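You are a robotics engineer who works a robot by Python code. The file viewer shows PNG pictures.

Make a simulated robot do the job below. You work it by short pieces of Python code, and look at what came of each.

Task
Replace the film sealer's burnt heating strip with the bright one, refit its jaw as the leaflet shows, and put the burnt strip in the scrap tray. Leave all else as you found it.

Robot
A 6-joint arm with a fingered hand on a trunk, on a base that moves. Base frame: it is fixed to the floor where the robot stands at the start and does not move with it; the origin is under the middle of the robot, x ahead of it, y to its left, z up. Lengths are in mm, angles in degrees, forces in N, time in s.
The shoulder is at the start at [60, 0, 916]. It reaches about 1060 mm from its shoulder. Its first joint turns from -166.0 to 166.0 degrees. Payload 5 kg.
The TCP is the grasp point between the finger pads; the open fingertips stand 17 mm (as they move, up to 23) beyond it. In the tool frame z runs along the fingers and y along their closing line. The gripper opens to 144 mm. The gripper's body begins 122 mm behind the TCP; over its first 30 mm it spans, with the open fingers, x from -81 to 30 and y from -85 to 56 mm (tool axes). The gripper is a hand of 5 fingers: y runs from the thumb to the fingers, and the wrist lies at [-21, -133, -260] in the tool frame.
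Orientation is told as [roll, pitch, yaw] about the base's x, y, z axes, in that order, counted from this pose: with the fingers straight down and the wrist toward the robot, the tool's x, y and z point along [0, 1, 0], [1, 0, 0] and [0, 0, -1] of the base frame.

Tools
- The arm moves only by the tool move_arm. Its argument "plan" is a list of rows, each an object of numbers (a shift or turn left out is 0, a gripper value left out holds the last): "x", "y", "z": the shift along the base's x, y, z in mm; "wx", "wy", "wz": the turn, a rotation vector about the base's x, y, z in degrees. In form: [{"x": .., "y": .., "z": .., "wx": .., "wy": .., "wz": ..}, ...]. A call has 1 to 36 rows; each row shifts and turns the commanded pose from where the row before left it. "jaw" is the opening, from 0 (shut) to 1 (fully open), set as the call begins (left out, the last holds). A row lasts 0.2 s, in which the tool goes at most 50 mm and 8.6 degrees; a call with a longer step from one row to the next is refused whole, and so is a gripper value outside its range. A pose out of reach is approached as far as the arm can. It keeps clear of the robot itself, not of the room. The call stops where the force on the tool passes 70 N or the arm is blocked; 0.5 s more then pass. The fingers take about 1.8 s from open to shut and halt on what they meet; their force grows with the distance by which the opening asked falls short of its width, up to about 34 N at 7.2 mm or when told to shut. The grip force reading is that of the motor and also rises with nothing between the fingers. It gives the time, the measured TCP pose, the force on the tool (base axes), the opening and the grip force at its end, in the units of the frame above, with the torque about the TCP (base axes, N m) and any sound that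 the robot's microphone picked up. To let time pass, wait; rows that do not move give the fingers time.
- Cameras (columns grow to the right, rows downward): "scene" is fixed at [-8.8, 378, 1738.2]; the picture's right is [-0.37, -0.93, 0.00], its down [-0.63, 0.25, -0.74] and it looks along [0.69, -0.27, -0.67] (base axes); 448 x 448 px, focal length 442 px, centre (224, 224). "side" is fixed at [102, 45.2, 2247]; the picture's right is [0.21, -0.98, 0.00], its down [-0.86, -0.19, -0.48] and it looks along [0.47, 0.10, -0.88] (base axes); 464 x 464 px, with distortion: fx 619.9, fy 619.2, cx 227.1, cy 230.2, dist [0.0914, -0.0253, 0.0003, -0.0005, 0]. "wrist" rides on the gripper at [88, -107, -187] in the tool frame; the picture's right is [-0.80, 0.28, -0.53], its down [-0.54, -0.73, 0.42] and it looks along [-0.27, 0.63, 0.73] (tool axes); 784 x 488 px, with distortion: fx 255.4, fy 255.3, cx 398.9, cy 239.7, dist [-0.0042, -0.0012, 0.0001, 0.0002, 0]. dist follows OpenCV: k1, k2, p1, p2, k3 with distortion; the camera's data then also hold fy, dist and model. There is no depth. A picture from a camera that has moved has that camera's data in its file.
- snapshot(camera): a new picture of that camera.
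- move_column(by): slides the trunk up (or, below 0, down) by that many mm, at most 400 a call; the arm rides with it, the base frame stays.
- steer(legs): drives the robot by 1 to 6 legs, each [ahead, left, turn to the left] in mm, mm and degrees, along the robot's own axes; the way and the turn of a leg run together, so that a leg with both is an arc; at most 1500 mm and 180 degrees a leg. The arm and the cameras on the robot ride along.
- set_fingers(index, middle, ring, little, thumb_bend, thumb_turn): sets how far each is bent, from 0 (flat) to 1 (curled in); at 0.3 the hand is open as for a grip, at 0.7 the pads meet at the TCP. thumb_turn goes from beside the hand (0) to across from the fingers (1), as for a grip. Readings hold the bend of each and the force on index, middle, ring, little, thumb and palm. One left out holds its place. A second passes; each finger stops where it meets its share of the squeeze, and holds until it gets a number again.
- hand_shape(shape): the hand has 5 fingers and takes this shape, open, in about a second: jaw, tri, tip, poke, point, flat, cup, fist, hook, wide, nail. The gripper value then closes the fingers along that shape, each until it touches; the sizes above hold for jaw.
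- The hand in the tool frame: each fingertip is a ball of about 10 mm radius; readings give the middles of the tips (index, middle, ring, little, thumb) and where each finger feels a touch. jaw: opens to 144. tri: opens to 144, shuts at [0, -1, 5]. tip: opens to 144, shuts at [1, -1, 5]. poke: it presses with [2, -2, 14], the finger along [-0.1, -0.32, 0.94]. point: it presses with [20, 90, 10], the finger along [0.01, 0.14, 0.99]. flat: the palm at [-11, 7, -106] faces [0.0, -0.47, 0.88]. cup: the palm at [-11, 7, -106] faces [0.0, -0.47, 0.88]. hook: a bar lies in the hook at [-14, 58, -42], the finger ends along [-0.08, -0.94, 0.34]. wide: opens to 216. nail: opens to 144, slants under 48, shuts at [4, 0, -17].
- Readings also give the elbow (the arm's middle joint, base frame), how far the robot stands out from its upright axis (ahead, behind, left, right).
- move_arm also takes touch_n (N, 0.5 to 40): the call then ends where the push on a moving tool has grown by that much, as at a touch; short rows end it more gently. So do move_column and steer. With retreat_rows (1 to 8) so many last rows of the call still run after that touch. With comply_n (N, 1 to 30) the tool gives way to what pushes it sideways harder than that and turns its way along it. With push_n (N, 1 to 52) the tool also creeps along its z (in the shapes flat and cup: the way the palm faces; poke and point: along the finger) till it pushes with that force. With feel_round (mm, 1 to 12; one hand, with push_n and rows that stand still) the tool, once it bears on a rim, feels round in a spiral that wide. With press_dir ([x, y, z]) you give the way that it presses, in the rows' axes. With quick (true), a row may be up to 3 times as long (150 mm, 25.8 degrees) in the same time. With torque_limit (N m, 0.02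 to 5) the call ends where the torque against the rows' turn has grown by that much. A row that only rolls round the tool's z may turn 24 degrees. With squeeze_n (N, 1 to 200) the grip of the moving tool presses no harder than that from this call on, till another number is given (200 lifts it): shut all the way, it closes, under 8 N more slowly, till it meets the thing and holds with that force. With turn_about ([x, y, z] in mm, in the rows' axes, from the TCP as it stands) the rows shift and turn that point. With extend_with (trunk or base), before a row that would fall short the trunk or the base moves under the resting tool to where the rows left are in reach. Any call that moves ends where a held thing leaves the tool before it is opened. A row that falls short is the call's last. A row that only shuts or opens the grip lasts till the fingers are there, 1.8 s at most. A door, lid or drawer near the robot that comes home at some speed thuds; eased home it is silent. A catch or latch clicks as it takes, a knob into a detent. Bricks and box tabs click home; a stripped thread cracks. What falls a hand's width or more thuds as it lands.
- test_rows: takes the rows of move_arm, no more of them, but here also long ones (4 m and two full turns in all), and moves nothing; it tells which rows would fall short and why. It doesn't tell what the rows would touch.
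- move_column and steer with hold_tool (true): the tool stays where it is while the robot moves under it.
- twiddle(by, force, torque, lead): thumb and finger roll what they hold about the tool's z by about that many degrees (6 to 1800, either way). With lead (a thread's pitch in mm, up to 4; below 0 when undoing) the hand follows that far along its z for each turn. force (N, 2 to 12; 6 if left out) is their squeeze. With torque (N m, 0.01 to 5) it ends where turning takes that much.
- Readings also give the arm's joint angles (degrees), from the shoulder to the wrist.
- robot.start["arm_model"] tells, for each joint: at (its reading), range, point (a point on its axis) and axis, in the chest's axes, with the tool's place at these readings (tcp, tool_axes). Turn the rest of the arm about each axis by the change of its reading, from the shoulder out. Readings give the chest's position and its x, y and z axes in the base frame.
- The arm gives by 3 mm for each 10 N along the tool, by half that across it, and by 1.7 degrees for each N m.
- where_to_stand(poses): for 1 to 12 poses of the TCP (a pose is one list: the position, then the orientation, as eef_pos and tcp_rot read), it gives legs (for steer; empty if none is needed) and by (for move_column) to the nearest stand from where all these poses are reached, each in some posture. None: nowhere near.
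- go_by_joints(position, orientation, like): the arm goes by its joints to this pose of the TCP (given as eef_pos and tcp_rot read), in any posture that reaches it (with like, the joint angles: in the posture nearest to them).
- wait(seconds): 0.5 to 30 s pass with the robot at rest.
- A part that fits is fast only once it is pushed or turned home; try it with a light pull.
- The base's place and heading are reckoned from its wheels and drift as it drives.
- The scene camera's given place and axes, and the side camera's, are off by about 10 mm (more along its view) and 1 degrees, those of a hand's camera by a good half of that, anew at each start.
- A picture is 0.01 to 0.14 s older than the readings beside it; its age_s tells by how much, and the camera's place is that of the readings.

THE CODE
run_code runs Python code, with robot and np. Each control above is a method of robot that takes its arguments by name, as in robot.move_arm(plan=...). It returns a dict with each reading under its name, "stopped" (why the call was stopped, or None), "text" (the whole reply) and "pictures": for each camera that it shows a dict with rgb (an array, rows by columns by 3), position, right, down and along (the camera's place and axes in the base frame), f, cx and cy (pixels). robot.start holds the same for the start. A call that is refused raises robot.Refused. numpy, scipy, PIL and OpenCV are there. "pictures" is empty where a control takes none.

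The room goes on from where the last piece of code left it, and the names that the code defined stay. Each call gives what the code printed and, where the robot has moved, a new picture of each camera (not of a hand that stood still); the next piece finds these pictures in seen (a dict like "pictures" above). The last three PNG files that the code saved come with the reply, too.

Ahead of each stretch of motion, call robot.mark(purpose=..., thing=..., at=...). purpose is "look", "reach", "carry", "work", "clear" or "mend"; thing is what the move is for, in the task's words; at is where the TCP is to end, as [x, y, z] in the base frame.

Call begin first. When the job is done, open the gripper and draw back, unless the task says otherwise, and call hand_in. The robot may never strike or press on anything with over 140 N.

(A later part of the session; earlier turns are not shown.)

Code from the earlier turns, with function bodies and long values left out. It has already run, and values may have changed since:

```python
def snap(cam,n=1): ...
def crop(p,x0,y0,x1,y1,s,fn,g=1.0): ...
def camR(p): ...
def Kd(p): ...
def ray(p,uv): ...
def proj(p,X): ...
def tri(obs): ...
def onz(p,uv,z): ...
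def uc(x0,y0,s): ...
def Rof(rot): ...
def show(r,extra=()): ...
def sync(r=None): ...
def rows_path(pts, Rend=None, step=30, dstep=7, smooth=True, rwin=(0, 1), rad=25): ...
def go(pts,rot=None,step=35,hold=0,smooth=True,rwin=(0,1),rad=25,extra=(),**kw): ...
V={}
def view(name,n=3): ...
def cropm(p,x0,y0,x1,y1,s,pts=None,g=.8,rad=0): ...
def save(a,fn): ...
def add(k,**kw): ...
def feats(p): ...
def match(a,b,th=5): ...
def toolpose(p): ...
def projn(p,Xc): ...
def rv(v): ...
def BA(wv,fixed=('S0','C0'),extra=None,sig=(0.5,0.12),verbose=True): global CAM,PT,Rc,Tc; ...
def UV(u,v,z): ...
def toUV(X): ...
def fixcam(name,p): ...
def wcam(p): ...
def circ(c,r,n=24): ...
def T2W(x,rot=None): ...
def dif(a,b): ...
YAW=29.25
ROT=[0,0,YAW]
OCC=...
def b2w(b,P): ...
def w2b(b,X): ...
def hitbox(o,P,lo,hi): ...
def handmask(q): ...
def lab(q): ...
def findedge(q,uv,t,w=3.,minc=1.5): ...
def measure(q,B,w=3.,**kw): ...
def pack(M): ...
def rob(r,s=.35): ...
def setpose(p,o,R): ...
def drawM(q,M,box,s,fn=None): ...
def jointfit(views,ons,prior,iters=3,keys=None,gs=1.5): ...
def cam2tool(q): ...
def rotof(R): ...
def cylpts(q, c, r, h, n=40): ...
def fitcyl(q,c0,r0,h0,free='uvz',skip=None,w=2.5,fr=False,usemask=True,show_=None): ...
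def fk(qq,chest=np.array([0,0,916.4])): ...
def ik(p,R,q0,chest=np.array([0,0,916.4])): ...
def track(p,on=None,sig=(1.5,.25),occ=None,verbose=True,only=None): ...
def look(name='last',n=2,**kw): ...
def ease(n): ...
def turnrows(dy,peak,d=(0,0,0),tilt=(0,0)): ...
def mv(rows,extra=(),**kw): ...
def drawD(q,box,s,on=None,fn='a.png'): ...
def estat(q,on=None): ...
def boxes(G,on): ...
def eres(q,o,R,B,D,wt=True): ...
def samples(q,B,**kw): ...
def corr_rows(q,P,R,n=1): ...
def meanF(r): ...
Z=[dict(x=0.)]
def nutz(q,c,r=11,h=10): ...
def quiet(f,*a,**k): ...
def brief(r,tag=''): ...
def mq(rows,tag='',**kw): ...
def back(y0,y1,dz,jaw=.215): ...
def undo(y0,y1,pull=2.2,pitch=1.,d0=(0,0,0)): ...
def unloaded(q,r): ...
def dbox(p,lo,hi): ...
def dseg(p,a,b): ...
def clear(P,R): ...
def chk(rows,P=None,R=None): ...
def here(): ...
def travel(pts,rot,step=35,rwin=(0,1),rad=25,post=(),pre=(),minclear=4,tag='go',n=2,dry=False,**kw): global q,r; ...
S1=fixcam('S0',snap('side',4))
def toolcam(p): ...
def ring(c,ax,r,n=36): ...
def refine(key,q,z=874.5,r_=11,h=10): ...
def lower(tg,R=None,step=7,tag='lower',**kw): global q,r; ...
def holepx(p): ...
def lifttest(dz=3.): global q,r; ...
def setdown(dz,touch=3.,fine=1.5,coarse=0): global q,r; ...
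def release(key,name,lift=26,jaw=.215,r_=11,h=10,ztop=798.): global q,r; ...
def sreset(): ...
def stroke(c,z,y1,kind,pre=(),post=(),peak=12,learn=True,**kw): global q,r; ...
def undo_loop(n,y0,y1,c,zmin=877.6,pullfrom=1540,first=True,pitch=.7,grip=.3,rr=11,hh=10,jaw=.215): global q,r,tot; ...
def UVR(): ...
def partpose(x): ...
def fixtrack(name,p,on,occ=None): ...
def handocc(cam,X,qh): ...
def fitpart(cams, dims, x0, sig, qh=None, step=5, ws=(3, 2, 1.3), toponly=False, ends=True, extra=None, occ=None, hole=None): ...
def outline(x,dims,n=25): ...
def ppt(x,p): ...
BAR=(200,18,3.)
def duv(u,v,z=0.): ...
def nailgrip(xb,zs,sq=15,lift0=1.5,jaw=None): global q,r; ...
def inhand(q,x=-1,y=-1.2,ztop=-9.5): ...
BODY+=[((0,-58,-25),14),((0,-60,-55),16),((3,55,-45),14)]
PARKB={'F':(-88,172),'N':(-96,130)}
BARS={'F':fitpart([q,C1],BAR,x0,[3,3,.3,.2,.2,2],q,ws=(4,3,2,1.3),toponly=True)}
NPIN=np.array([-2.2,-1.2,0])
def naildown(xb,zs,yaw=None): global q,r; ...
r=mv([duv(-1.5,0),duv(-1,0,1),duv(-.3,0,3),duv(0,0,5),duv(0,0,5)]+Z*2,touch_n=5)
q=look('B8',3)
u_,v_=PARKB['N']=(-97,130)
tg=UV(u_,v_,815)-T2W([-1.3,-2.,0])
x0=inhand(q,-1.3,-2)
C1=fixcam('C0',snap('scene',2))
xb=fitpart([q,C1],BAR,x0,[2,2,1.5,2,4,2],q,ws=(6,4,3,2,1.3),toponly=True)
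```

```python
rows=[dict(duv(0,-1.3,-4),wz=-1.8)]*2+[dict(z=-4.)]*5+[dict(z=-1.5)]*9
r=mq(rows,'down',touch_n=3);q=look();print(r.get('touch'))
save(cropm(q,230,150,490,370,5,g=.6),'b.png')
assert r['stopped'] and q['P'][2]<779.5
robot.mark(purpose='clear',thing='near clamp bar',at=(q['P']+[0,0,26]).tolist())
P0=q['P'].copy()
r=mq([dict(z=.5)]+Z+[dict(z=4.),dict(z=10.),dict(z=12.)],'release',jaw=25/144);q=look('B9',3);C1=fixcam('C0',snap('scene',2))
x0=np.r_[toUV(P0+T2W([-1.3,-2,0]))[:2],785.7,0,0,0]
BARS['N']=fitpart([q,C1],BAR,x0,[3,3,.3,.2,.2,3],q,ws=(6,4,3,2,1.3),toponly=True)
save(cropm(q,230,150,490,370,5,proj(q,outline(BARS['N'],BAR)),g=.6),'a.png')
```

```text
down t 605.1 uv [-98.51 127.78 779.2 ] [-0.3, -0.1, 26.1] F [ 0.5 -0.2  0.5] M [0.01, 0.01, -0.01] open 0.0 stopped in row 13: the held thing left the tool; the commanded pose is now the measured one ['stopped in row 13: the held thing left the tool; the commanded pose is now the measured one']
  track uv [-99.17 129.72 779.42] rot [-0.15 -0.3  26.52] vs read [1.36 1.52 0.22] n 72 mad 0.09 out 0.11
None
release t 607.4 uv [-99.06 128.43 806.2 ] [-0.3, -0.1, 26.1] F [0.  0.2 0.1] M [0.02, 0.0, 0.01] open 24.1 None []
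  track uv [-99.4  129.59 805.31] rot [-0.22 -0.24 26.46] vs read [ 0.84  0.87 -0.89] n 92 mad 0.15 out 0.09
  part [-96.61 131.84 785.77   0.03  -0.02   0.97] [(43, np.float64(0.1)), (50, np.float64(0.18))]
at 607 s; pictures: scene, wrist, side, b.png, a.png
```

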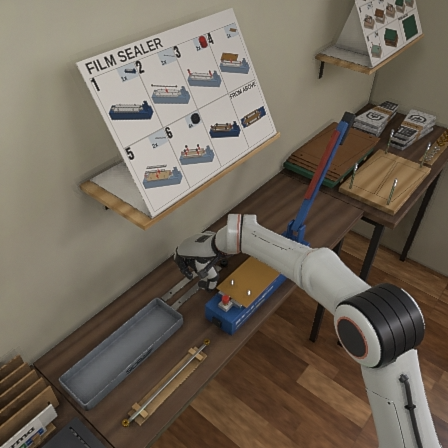

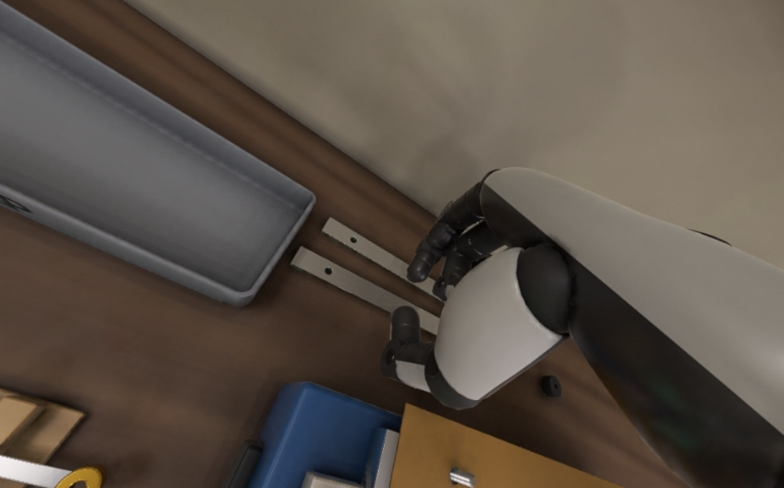

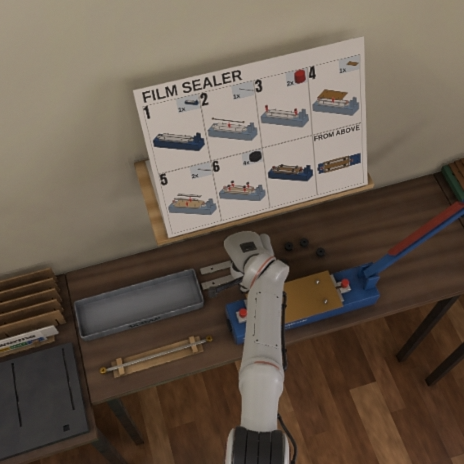

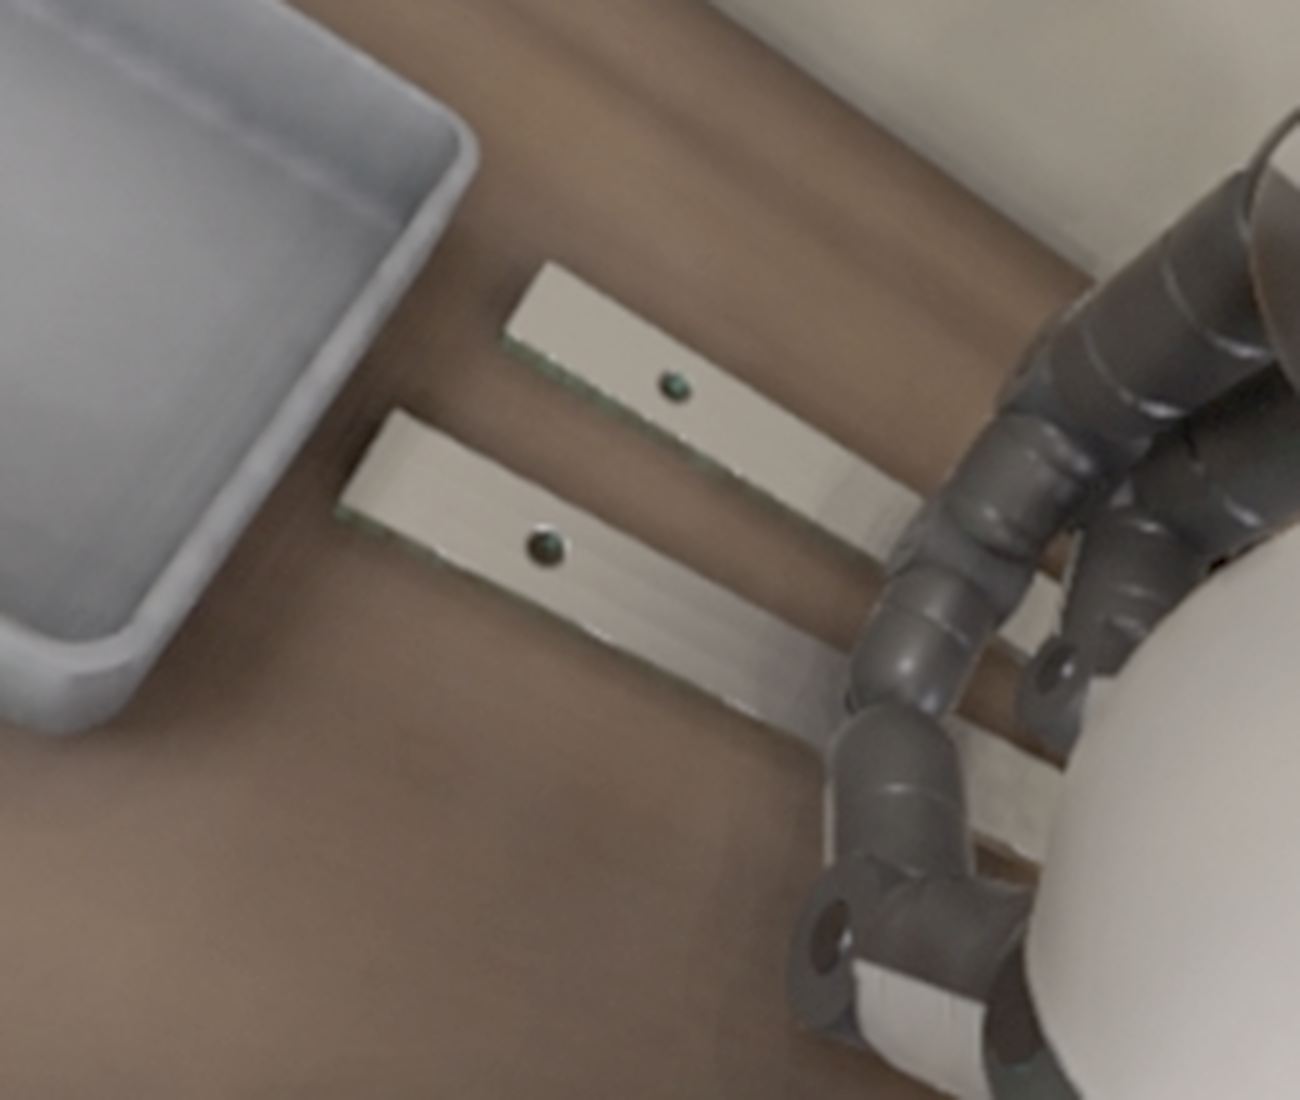

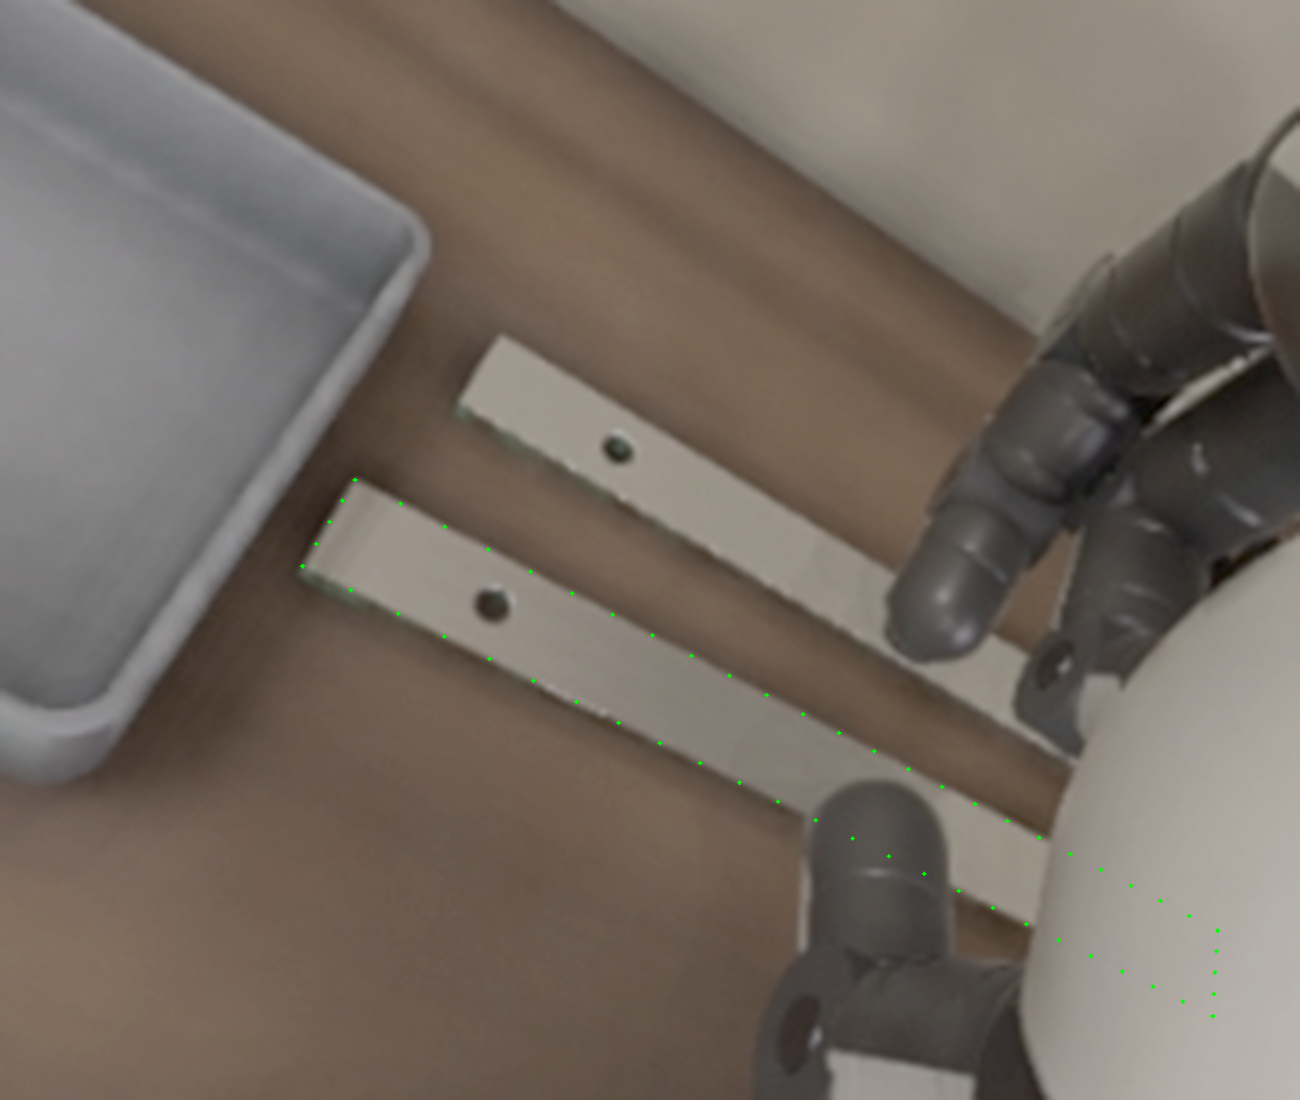

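```python
BODY=BODY[:-3]+[((0,-52,-30),14)]
tg=UV(-2,1,893)
robot.mark(purpose='reach',thing='cover sheet',at=UV(-2,1,859.5).tolist())
travel([UV(-92,122,850),UV(-70,95,892),UV(-15,20,898),tg],ROT,step=30,n=3)
r=show(robot.hand_shape(shape='tri'),['fingertips'])
r=mv([dict(z=-3.),dict(z=-5.),dict(z=-5.),dict(z=-3.)]+Z,jaw=118/144,extra=['fingertips']);q=look('K1',4)
C1=fixcam('C0',snap('scene',2))
COV=(215.7,100.6,1.)
xc=fitpart([q,C1],COV,[0.3,.5,855,0,0,0],[2,2,.3,.1,.1,1],q,ws=(3,2,1.3))
save(cropm(q,230,150,560,450,4,proj(q,outline(xc,COV)),g=.6),'a.png')
```

```text
rows 11 clear {'shelf': 32, 'sealer': 18, 'jaw': 9}
go t 609.9 uv [ -0.46  -0.25 893.8 ] [0.0, 0.0, 28.7] F [-0.5 -0.1  0.2] M [0.01, -0.03, 0.01] open 24.1 None []
  track uv [  0.34   0.51 894.18] rot [ 0.05 -0.01 28.82] vs read [ 1.05 -0.33  0.38] n 266 mad 0.14 out 0.06
      err [ 0.72 -2.28  1.18]
t 610.8 pos [698.5, 1.1, 893.7] rot [0.0, 0.2, 28.7] F [-0.4, -1.0, 0.3] M [0.01, -0.01, 0.02] open 133.8 ff 0.0 [0.0, 0.0, 0.0, 0.0, 0.0, 0.0] stop None
   fingertips [[11.5, 80.2, 5.9], [-13.0, 77.1, 5.4], [-34.9, -9.5, -78.9], [-52.4, -12.5, -88.3], [0.2, -81.9, 3.0]]
t 612.4 pos [698.8, 1.0, 878.2] rot [0.0, 0.1, 28.7] F [-0.4, -0.3, 0.0] M [0.01, 0.0, 0.02] open 116.5 ff 0.1 [0.1, 0.0, 0.0, 0.0, 0.0, 0.1] stop None
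   > joints allow a turn about the tool's z of: [160.0, -80.0]
   fingertips [[12.1, 68.6, 6.4], [-12.1, 69.3, 4.8], [-34.9, -9.5, -78.9], [-52.4, -12.5, -88.3], [-0.1, -70.2, 4.3]]
  track uv [ -0.13   0.44 877.86] rot [ 0.03  0.15 28.85] vs read [ 0.36 -0.35 -0.34] n 233 mad 0.12 out 0.07
  part [  0.28   0.6  854.74  -0.08  -0.07   0.02] [(87, np.float64(0.07)), (101, np.float64(0.12))]
at 612 s; pictures: scene, wrist, side, a.png
```

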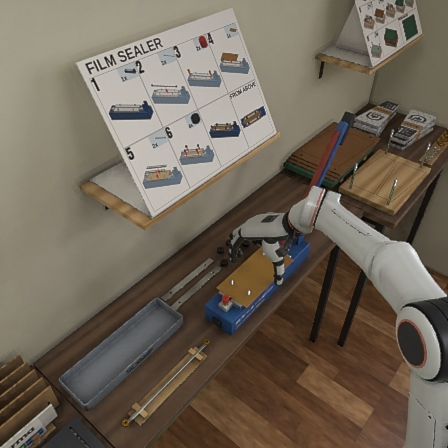

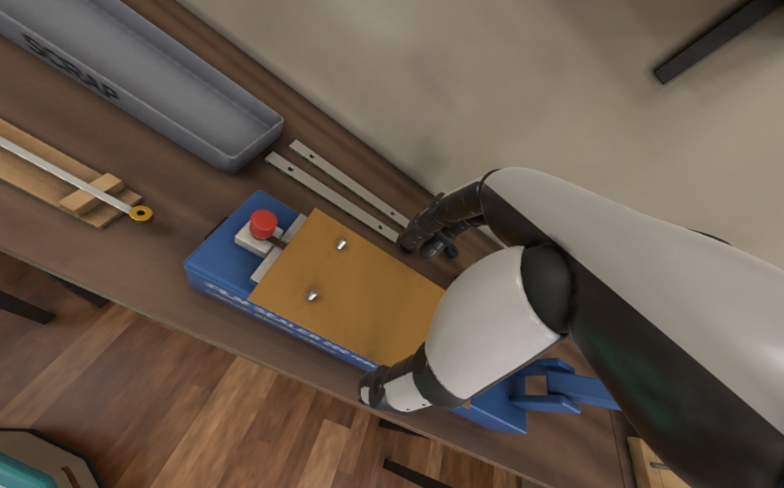

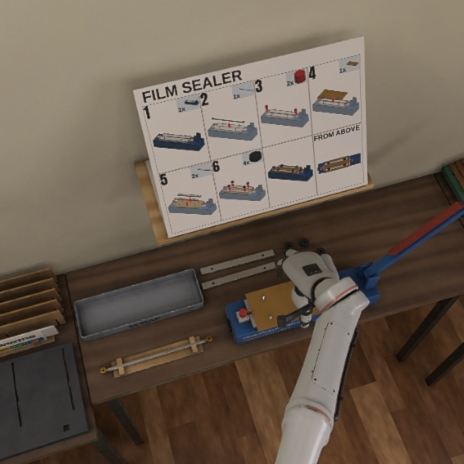

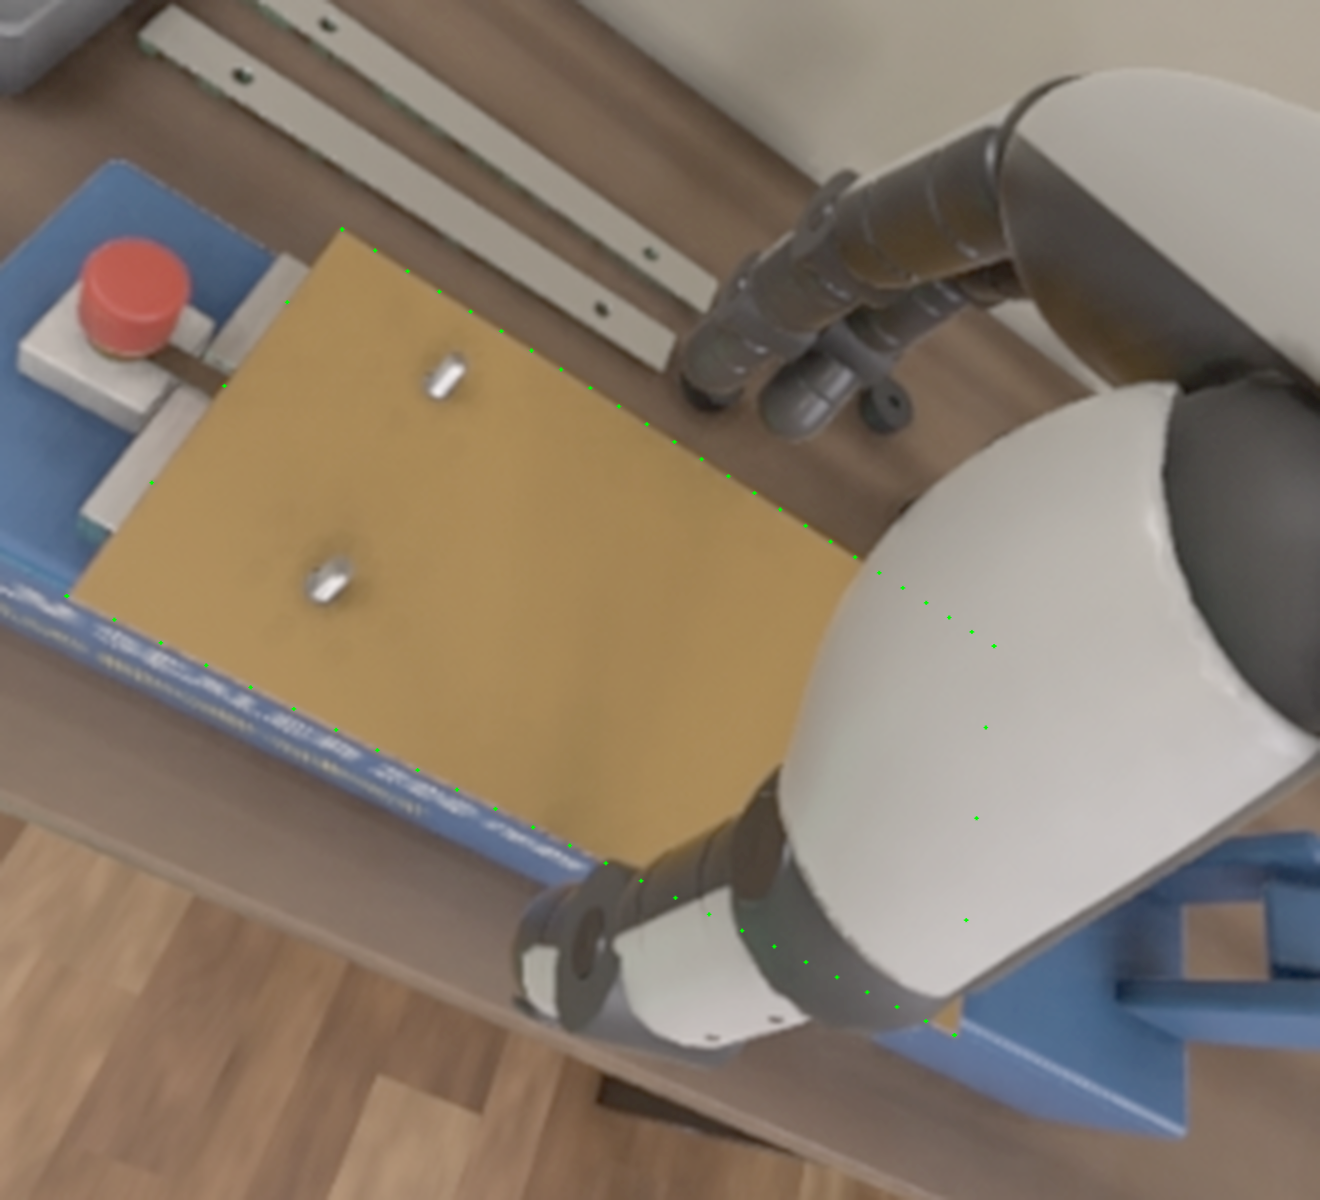

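```python
tg=UV(0.3,1.6,858.8)
lower(tg,Rof(ROT),step=8,touch_n=3)
r=mv(Z*3,jaw=0,squeeze_n=7,extra=['fingertips']);q=look('K2',4);C1=fixcam('C0',snap('scene',2))
xc=fitpart([q,C1],COV,[0.3,.5,855,0,0,0],[2,2,1,.5,.5,1],q,ws=(3,2,1.3))
save(cropm(q,230,150,560,450,4,proj(q,outline(xc,COV)),g=.6),'a.png')
```

```text
lower t 613.7 uv [ -0.23   0.99 858.1 ] [0.1, 0.2, 29.2] F [-0.2 -0.6 -0.2] M [-0.01, 0.01, -0.03] open 116.6 None []
      err [-0.1  -0.11 -0.42]
t 615.6 pos [699.7, 1.0, 858.4] rot [0.0, 0.2, 29.2] F [0.0, 0.1, 0.3] M [0.06, 0.01, -0.03] open 93.6 ff 6.8 [3.4, 3.6, 0.0, 0.0, 7.1, 0.0] stop None
   > mean force: [0.06, 0.16, 0.01]
   > touch: [[13.1, 50.1, 4.0], [-11.8, 50.5, 4.2], -, -, [0.0, -50.5, 3.9]]
   > joints allow a turn about the tool's z of: [20.0, -80.0]
   fingertips [[12.8, 58.2, 5.2], [-11.5, 58.4, 5.6], [-35.1, -8.6, -88.5], [-51.5, -7.9, -96.8], [0.1, -59.2, 3.8]]
  track uv [  0.31   1.42 857.81] rot [ 0.09  0.05 29.34] vs read [ 0.53 -0.26 -0.59] n 201 mad 0.15 out 0.1
  part [  0.31   0.94 855.03   0.22  -0.03   0.29] [(75, np.float64(0.04)), (88, np.float64(0.08))]
at 616 s; pictures: scene, wrist, side, a.png
```

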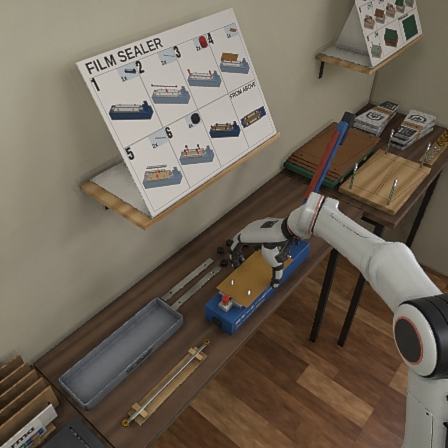

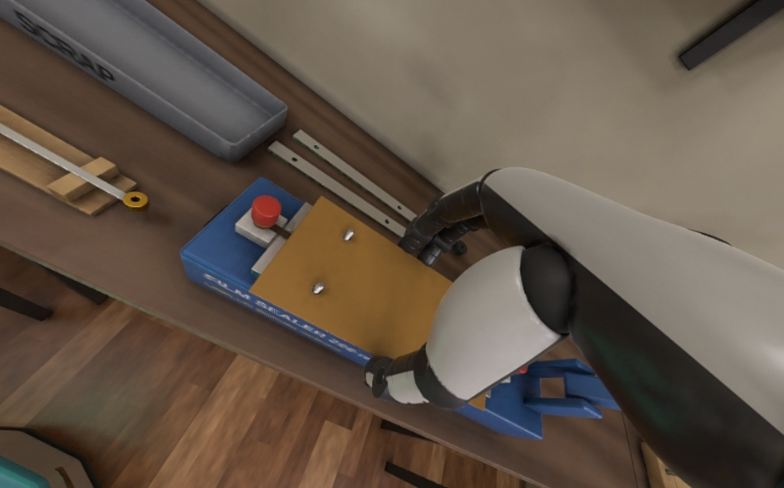

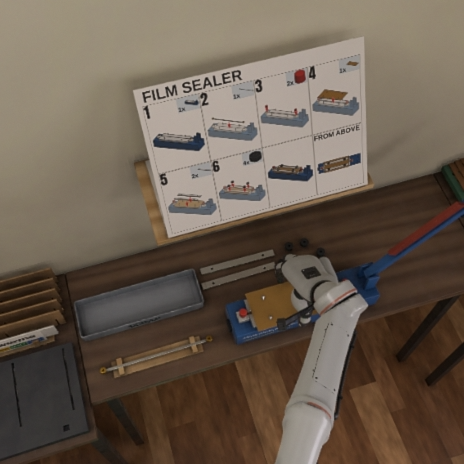

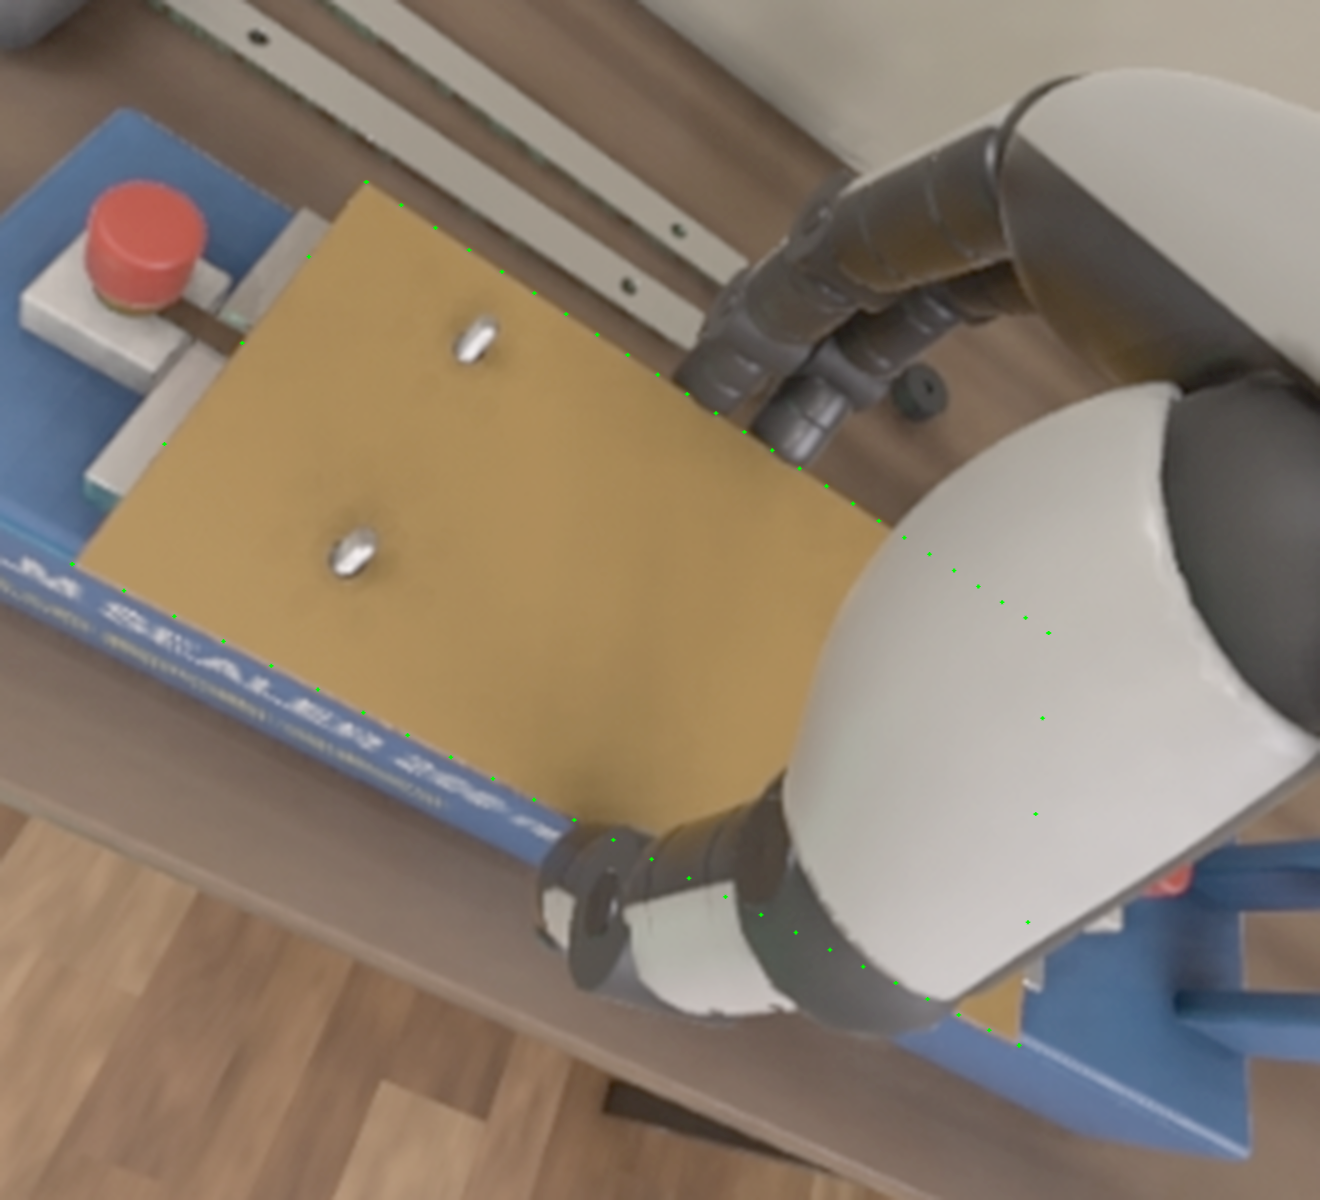

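```python
PARKC=(75,150)
robot.mark(purpose='carry',thing='cover sheet',at=UV(75,151,803).tolist())
r=mv([dict(z=2.)]*4+[dict(z=3.)]*2+[dict(z=5.)]*2,touch_n=3,extra=['fingertips']);ON=set()
OCC['held']=([-110,-53,q['P'][2]+15],[111,53,q['P'][2]+26]);q=look('K3',4);C1=fixcam('C0',snap('scene',2))
def covguess(q): return np.r_[toUV(q['P']+q['Rt']@np.array([0,-.4,3.])),0,0,rotof(q['Rt'])[2]-YAW+.2]
xc=fitpart([q,C1],COV,covguess(q),[2,2,2,3,4,2],q,ws=(5,3,2,1.3))
save(cropm(q,230,150,560,450,4,proj(q,outline(xc,COV)),g=.6),'a.png')
```

```text
t 617.6 pos [699.0, 1.3, 882.9] rot [0.0, 0.2, 29.2] F [0.9, -0.2, -0.2] M [-0.01, -0.02, 0.01] open 97.9 ff 6.8 [3.4, 3.4, 0.0, 0.0, 6.8, 0.0] stop None
   > touch: [[11.8, 50.0, 4.6], [-11.7, 49.5, 5.3], -, -, [0.6, -50.3, 6.1]]
   > joints allow a turn about the tool's z of: [160.0, -80.0]
   fingertips [[11.7, 58.3, 6.1], [-11.5, 58.4, 5.6], [-36.6, -5.8, -94.5], [-52.4, -8.4, -100.0], [0.1, -58.7, 5.2]]
  track uv [ -0.13   0.63 882.8 ] rot [-0.05  0.12 29.34] vs read [ 0.33 -0.56 -0.1 ] n 161 mad 0.09 out 0.02
  part [ -0.13  -0.01 879.09   0.54  -1.38  -0.04] [(76, np.float64(0.08)), (94, np.float64(0.1))]
at 618 s; pictures: scene, wrist, side, a.png
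```

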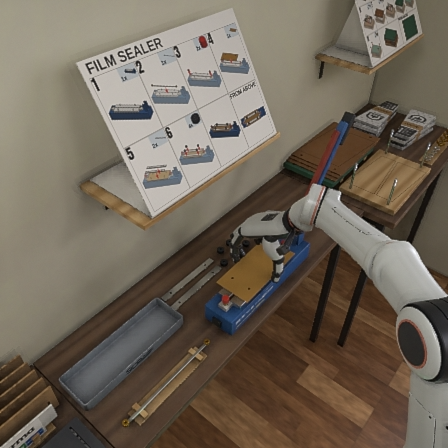

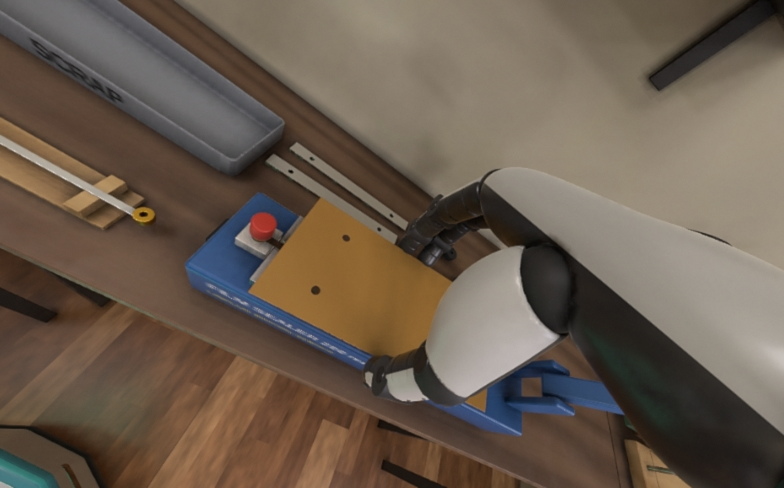

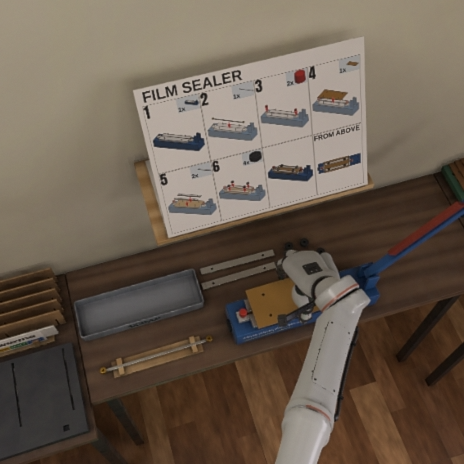

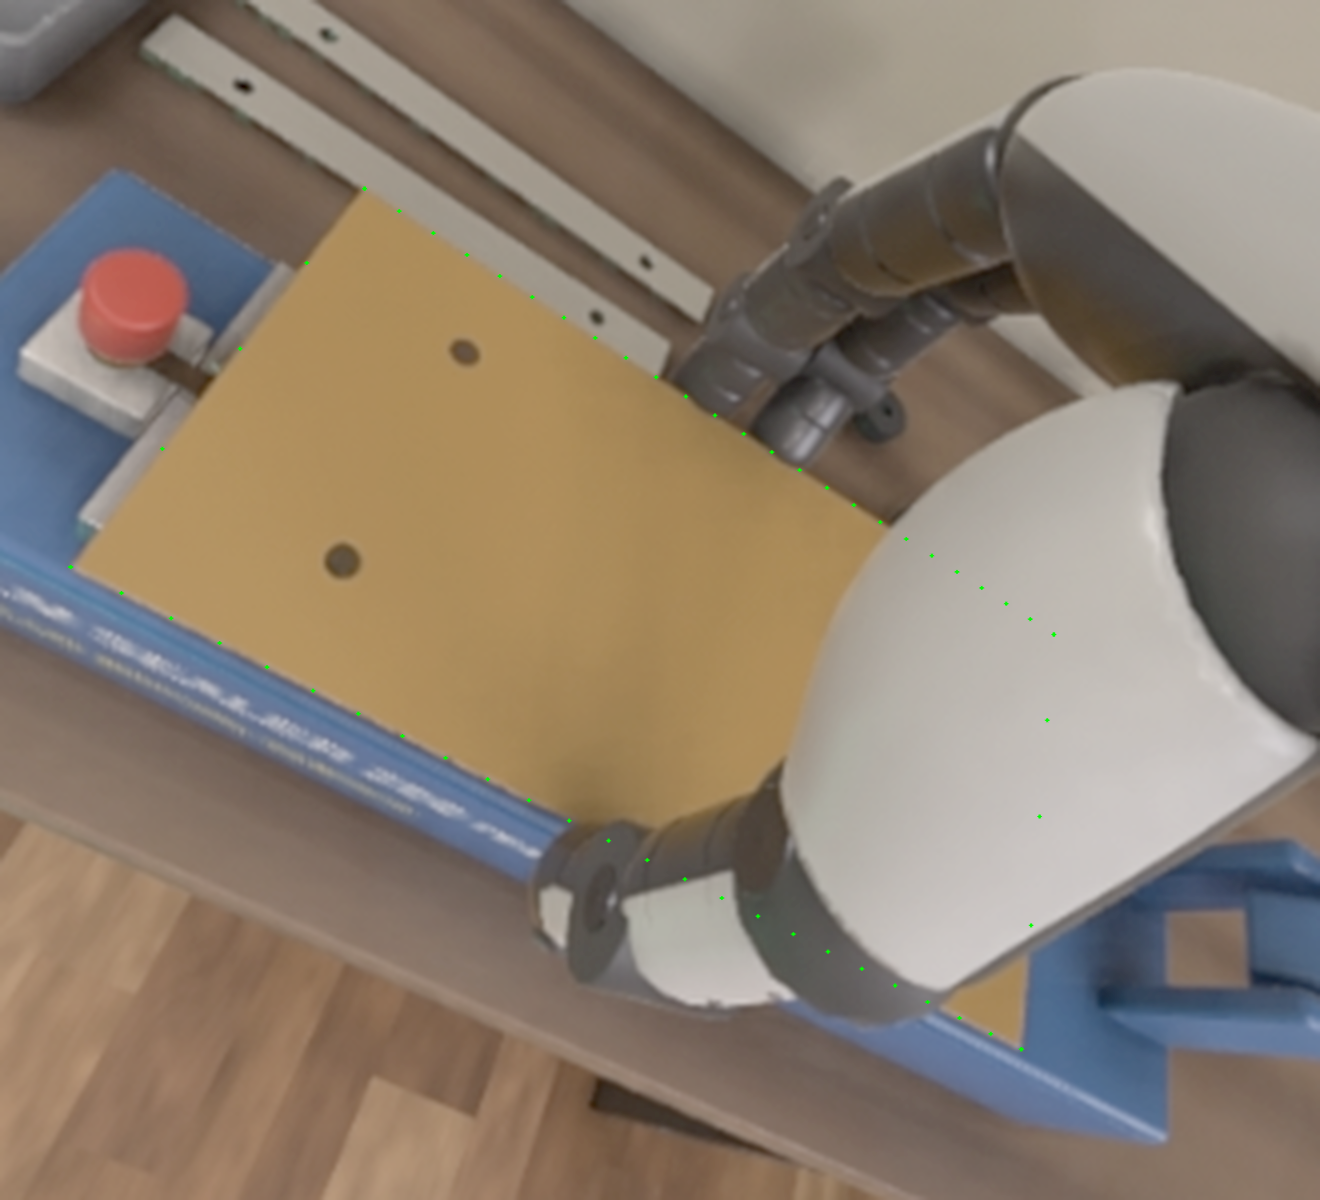

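```python
def blob(p,uv,rad=7,dark=True,ch=None):
    im=np.mean(p['ims'],0) if 'ims' in p else p['rgb'].astype(float);uv=np.array(uv,float)
    for it in range(3):
        x0,y0=int(round(uv[0])),int(round(uv[1]));yy,xx=np.mgrid[y0-rad-2:y0+rad+3,x0-rad-2:x0+rad+3];pt=im[yy,xx];d=np.hypot(xx-uv[0],yy-uv[1])
        bg=np.median(pt[(d>rad)&(d<rad+2)],0);dd=np.linalg.norm(pt-bg,axis=-1);pk=np.percentile(dd[d<rad*.5],60)
        w_=np.clip((dd/pk-.25)/.5,0,1)*(d<=rad);uv=np.array([(w_*xx).sum(),(w_*yy).sum()])/w_.sum()
    return uv,np.sqrt(w_.sum()/np.pi)
def onplane(cam,uv,x):
    c0,R=partpose(x);o,v=ray(cam,uv);X=o+v*((c0-o)@R[:,2])/(v@R[:,2]);return (X-c0)@R
for h in ([-70,-27,0],[-70,27,0]):
    uv,rr=blob(q,proj(q,UV(*ppt(xc,h))));print(h,onplane(q,uv,xc),rr)
OCC.pop('held')
tg=UV(75,151,816)
here();rows=rows_path([UV(3,20,893),UV(12,105,890),UV(60,140,850),tg],Rof(ROT),18,rad=30);print(chk(rows))
r=mq(rows,'carry')
OCC['held']=([-36,97,808],[186,205,816]);q=look('K4',3);C1=fixcam('C0',snap('scene',2))
xc=fitpart([q,C1],COV,covguess(q),[2,2,2,3,4,2],q,ws=(5,3,2,1.3))
save(cropm(q,230,150,560,450,4,proj(q,outline(xc,COV)),g=.6),'a.png')
```

```text
[-70, -27, 0] [-69.86 -27.46   0.  ] 4.4747615
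[-70, 27, 0] [-69.92  26.89   0.  ] 3.478038
{'shelf': 15, 'leaf': 36, 'sealer': 39, 'jaw': 28}
carry t 621.7 uv [ 75.52 152.62 816.9 ] [-0.1, -0.4, 29.4] F [-0.4  0.4 -0.4] M [0.02, 0.02, 0.02] open 97.4 None []
  track uv [ 75.76 152.66 816.22] rot [-0.23 -0.09 29.42] vs read [ 0.16 -0.19 -0.68] n 91 mad 0.04 out 0.02
  part [ 75.68 152.22 812.12   2.1   -0.91   0.14] [(75, np.float64(0.12)), (103, np.float64(0.17))]
at 622 s; pictures: scene, wrist, side, a.png
```

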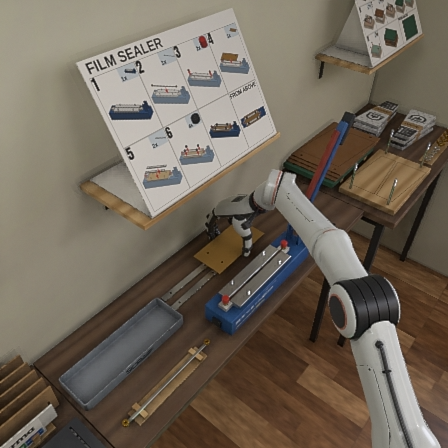

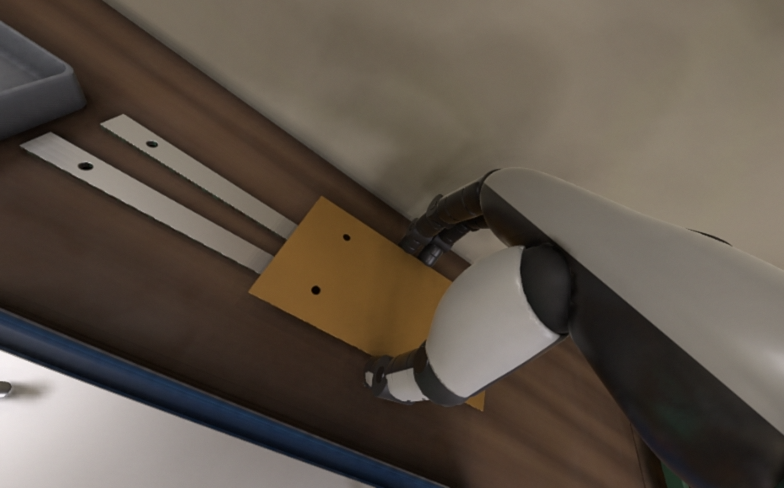

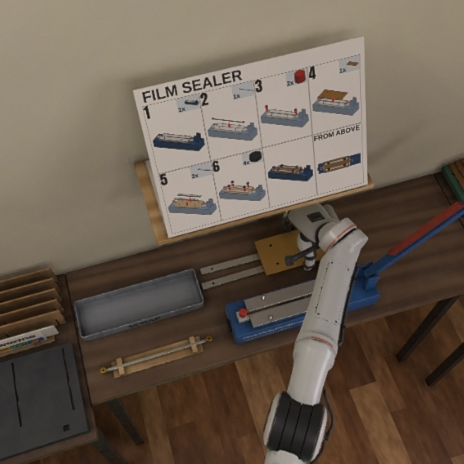

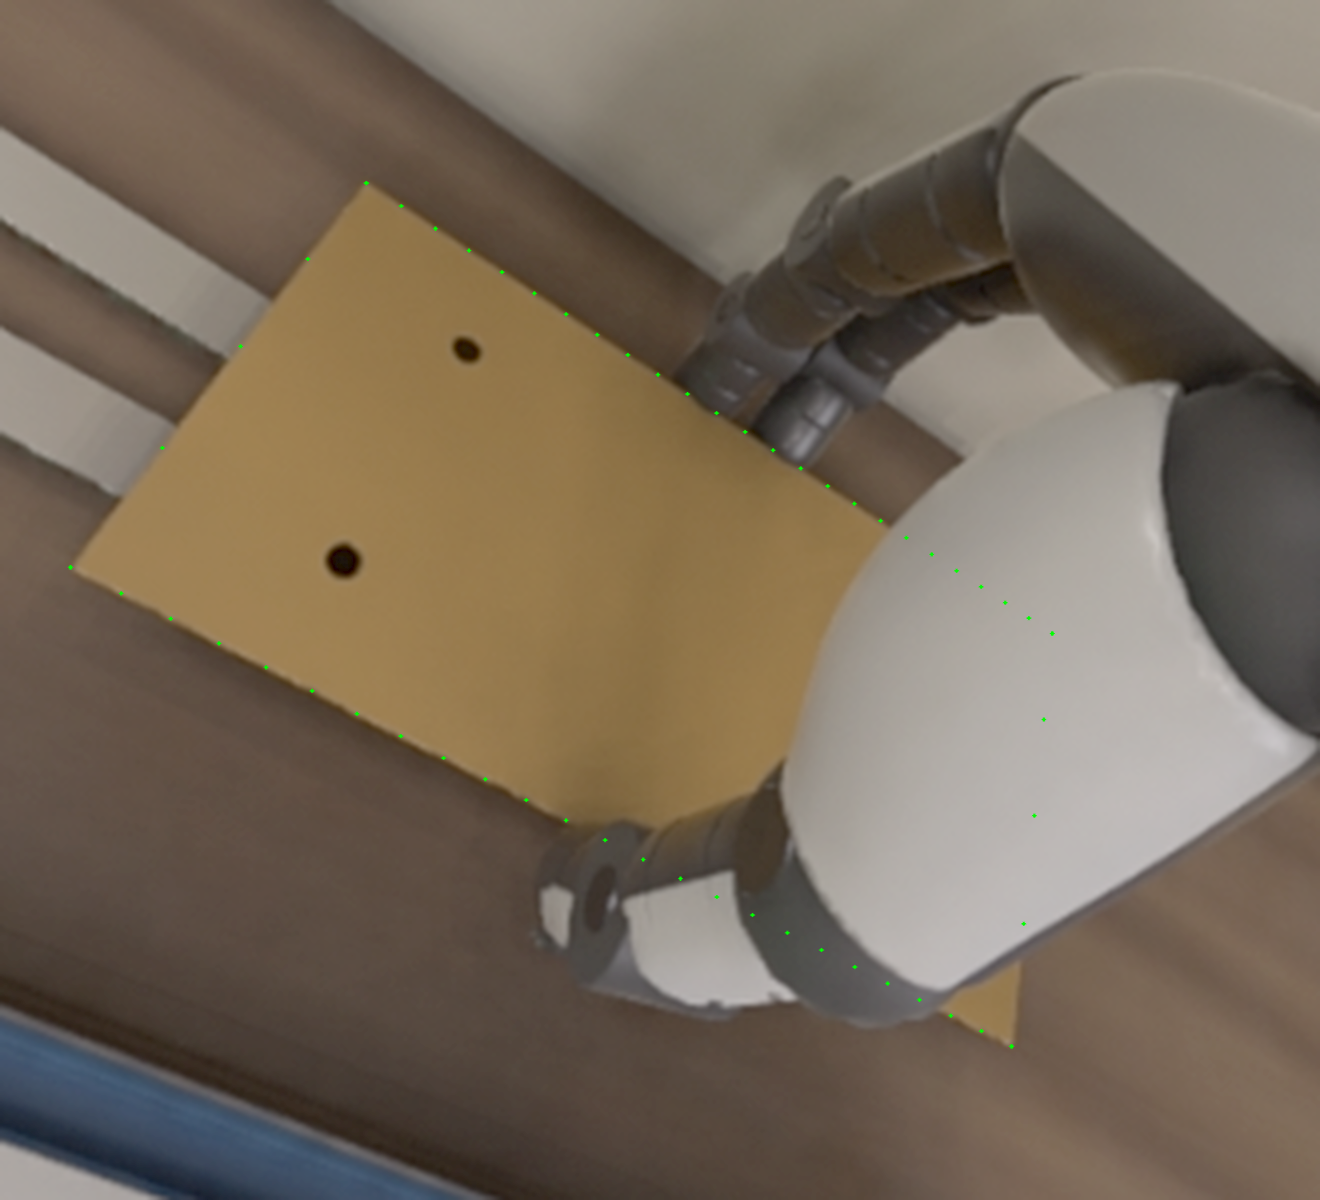

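```python
r=mq([duv(0,-1,-3),duv(0,-1,-3),dict(z=-3.)]+[dict(z=-1.)]*9,'down',touch_n=1.8);q=look();print(r.get('touch'))
C1=fixcam('C0',snap('scene',2));OCC['held']=([-36,97,795],[186,205,803])
xc=fitpart([q,C1],COV,covguess(q),[2,2,2,3,4,2],q,ws=(5,3,2,1.3))
assert xc[2]<800.6
robot.mark(purpose='clear',thing='cover sheet',at=(q['P']+[0,0,30]).tolist())
r=mq(Z+[dict(z=4.),dict(z=12.),dict(z=14.)],'release',jaw=114/144);q=look('K5',3);C1=fixcam('C0',snap('scene',4));S1=fixcam('S0',snap('side',4))
xc[2:5]=[799,0,0];COVP=fitpart([q,C1],COV,xc,[2,2,2,1,1,2],q,ws=(4,3,2,1.3))
save(cropm(q,230,150,560,450,4,proj(q,outline(COVP,COV)),g=.6),'a.png')
save(cropm(C1,205,230,305,320,12),'b.png');save(cropm(S1,225,265,365,345,10),'c.png')
```

```text
down t 624.9 uv [ 75.29 149.76 799.2 ] [-0.2, -0.3, 29.3] F [ 0.1  0.6 -0.4] M [0.0, -0.04, -0.02] open 89.7 stopped in row 12: the force on the tool changed by as much as was asked; the commanded pose now lies on the row's line, as far along as the tool got ["stopped in row 12: the force on the tool changed by as much as was asked; the commanded pose now lies on the row's line, as far along as the tool got"]
  track uv [ 75.34 150.18 799.88] rot [-0.24  0.03 29.4 ] vs read [0.39 0.17 0.68] n 87 mad 0.07 out 0.02
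[[12.4, 53.4, -13.9], None, None, None, [1.0, -43.7, 6.3]]
  part [ 73.83 154.38 803.17  14.2   -0.99   3.31] [(68, np.float64(0.07)), (91, np.float64(0.09))]
Traceback (most recent call last):
  File "code72", line 5, in <module>
    assert xc[2]<800.6
           ^^^^^^^^^^^
AssertionError
at 625 s; pictures: scene, wrist, side
```

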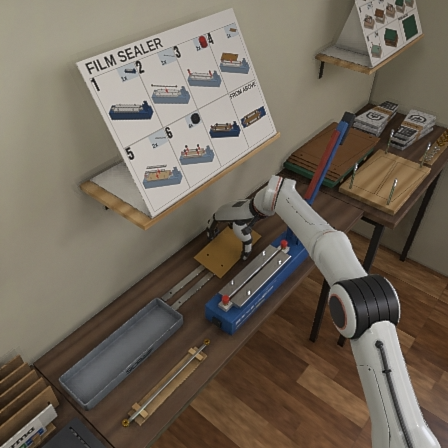

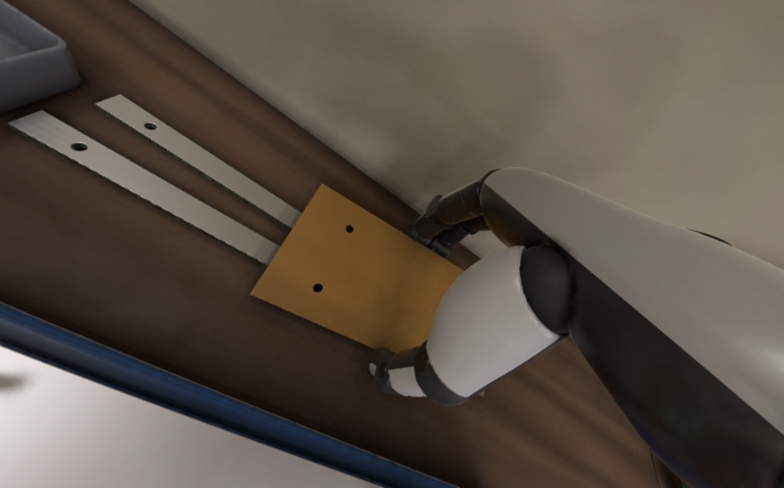

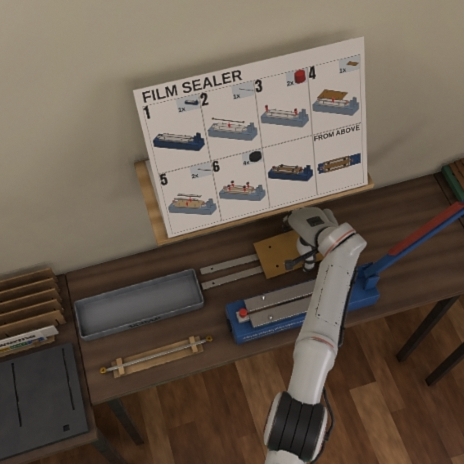

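```python
robot.mark(purpose='mend',thing='cover sheet',at=(q['P']+[0,0,3.5]).tolist())
r=mv([dict(z=1.8)]*2,extra=['fingertips'])
r=mv(Z*3,jaw=104/144,extra=['fingertips']);q=look('K5',3);C1=fixcam('C0',snap('scene',4))
x0=np.array([74,152,799,0,0,2.]);xc=fitpart([q,C1],COV,x0,[3,3,2,3,2,3],q,ws=(7,5,3,2,1.3))
save(cropm(q,230,150,560,450,4,proj(q,outline(xc,COV)),g=.6),'a.png');save(cropm(C1,180,200,280,290,12),'b.png')
```

```text
t 626.0 pos [866.4, 6.9, 802.4] rot [-0.3, -0.3, 29.3] F [0.2, -0.3, 0.9] M [-0.03, 0.05, -0.04] open 62.5 ff 7.3 [0.7, 0.0, 0.0, 0.0, 0.8, 0.0] stop None
   > touch: [[12.9, 43.5, -23.3], -, -, -, [0.7, -33.2, 13.1]]
   > joints allow a turn about the tool's z of: [100.0, -20.0]
   fingertips [[12.5, 42.7, 6.4], [-13.0, 41.7, 5.2], [-36.6, -5.8, -94.5], [-52.4, -8.4, -100.0], [0.6, -38.2, 3.8]]
t 628.3 pos [866.5, 7.0, 802.3] rot [-0.2, -0.3, 29.2] F [-0.3, -0.2, -0.3] M [-0.01, 0.0, 0.0] open 101.7 ff 0.0 [0.0, 0.0, 0.0, 0.1, 0.0, 0.1] stop None
   > mean force: [0.15, 0.16, 0.31]
   > joints allow a turn about the tool's z of: [100.0, -20.0]
   fingertips [[11.9, 61.9, 6.0], [-11.2, 61.2, 5.0], [-34.6, -10.0, -79.3], [-51.6, -11.1, -88.0], [0.0, -63.2, 3.9]]
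  track uv [ 75.93 150.28 803.1 ] rot [-0.23 -0.01 29.41] vs read [0.57 0.5  0.8 ] n 90 mad 0.07 out 0.02
  part [ 73.69 148.79 794.89   0.22  -0.19   5.71] [(68, np.float64(0.06)), (103, np.float64(0.11))]
at 628 s; pictures: scene, wrist, side, a.png, b.png
```

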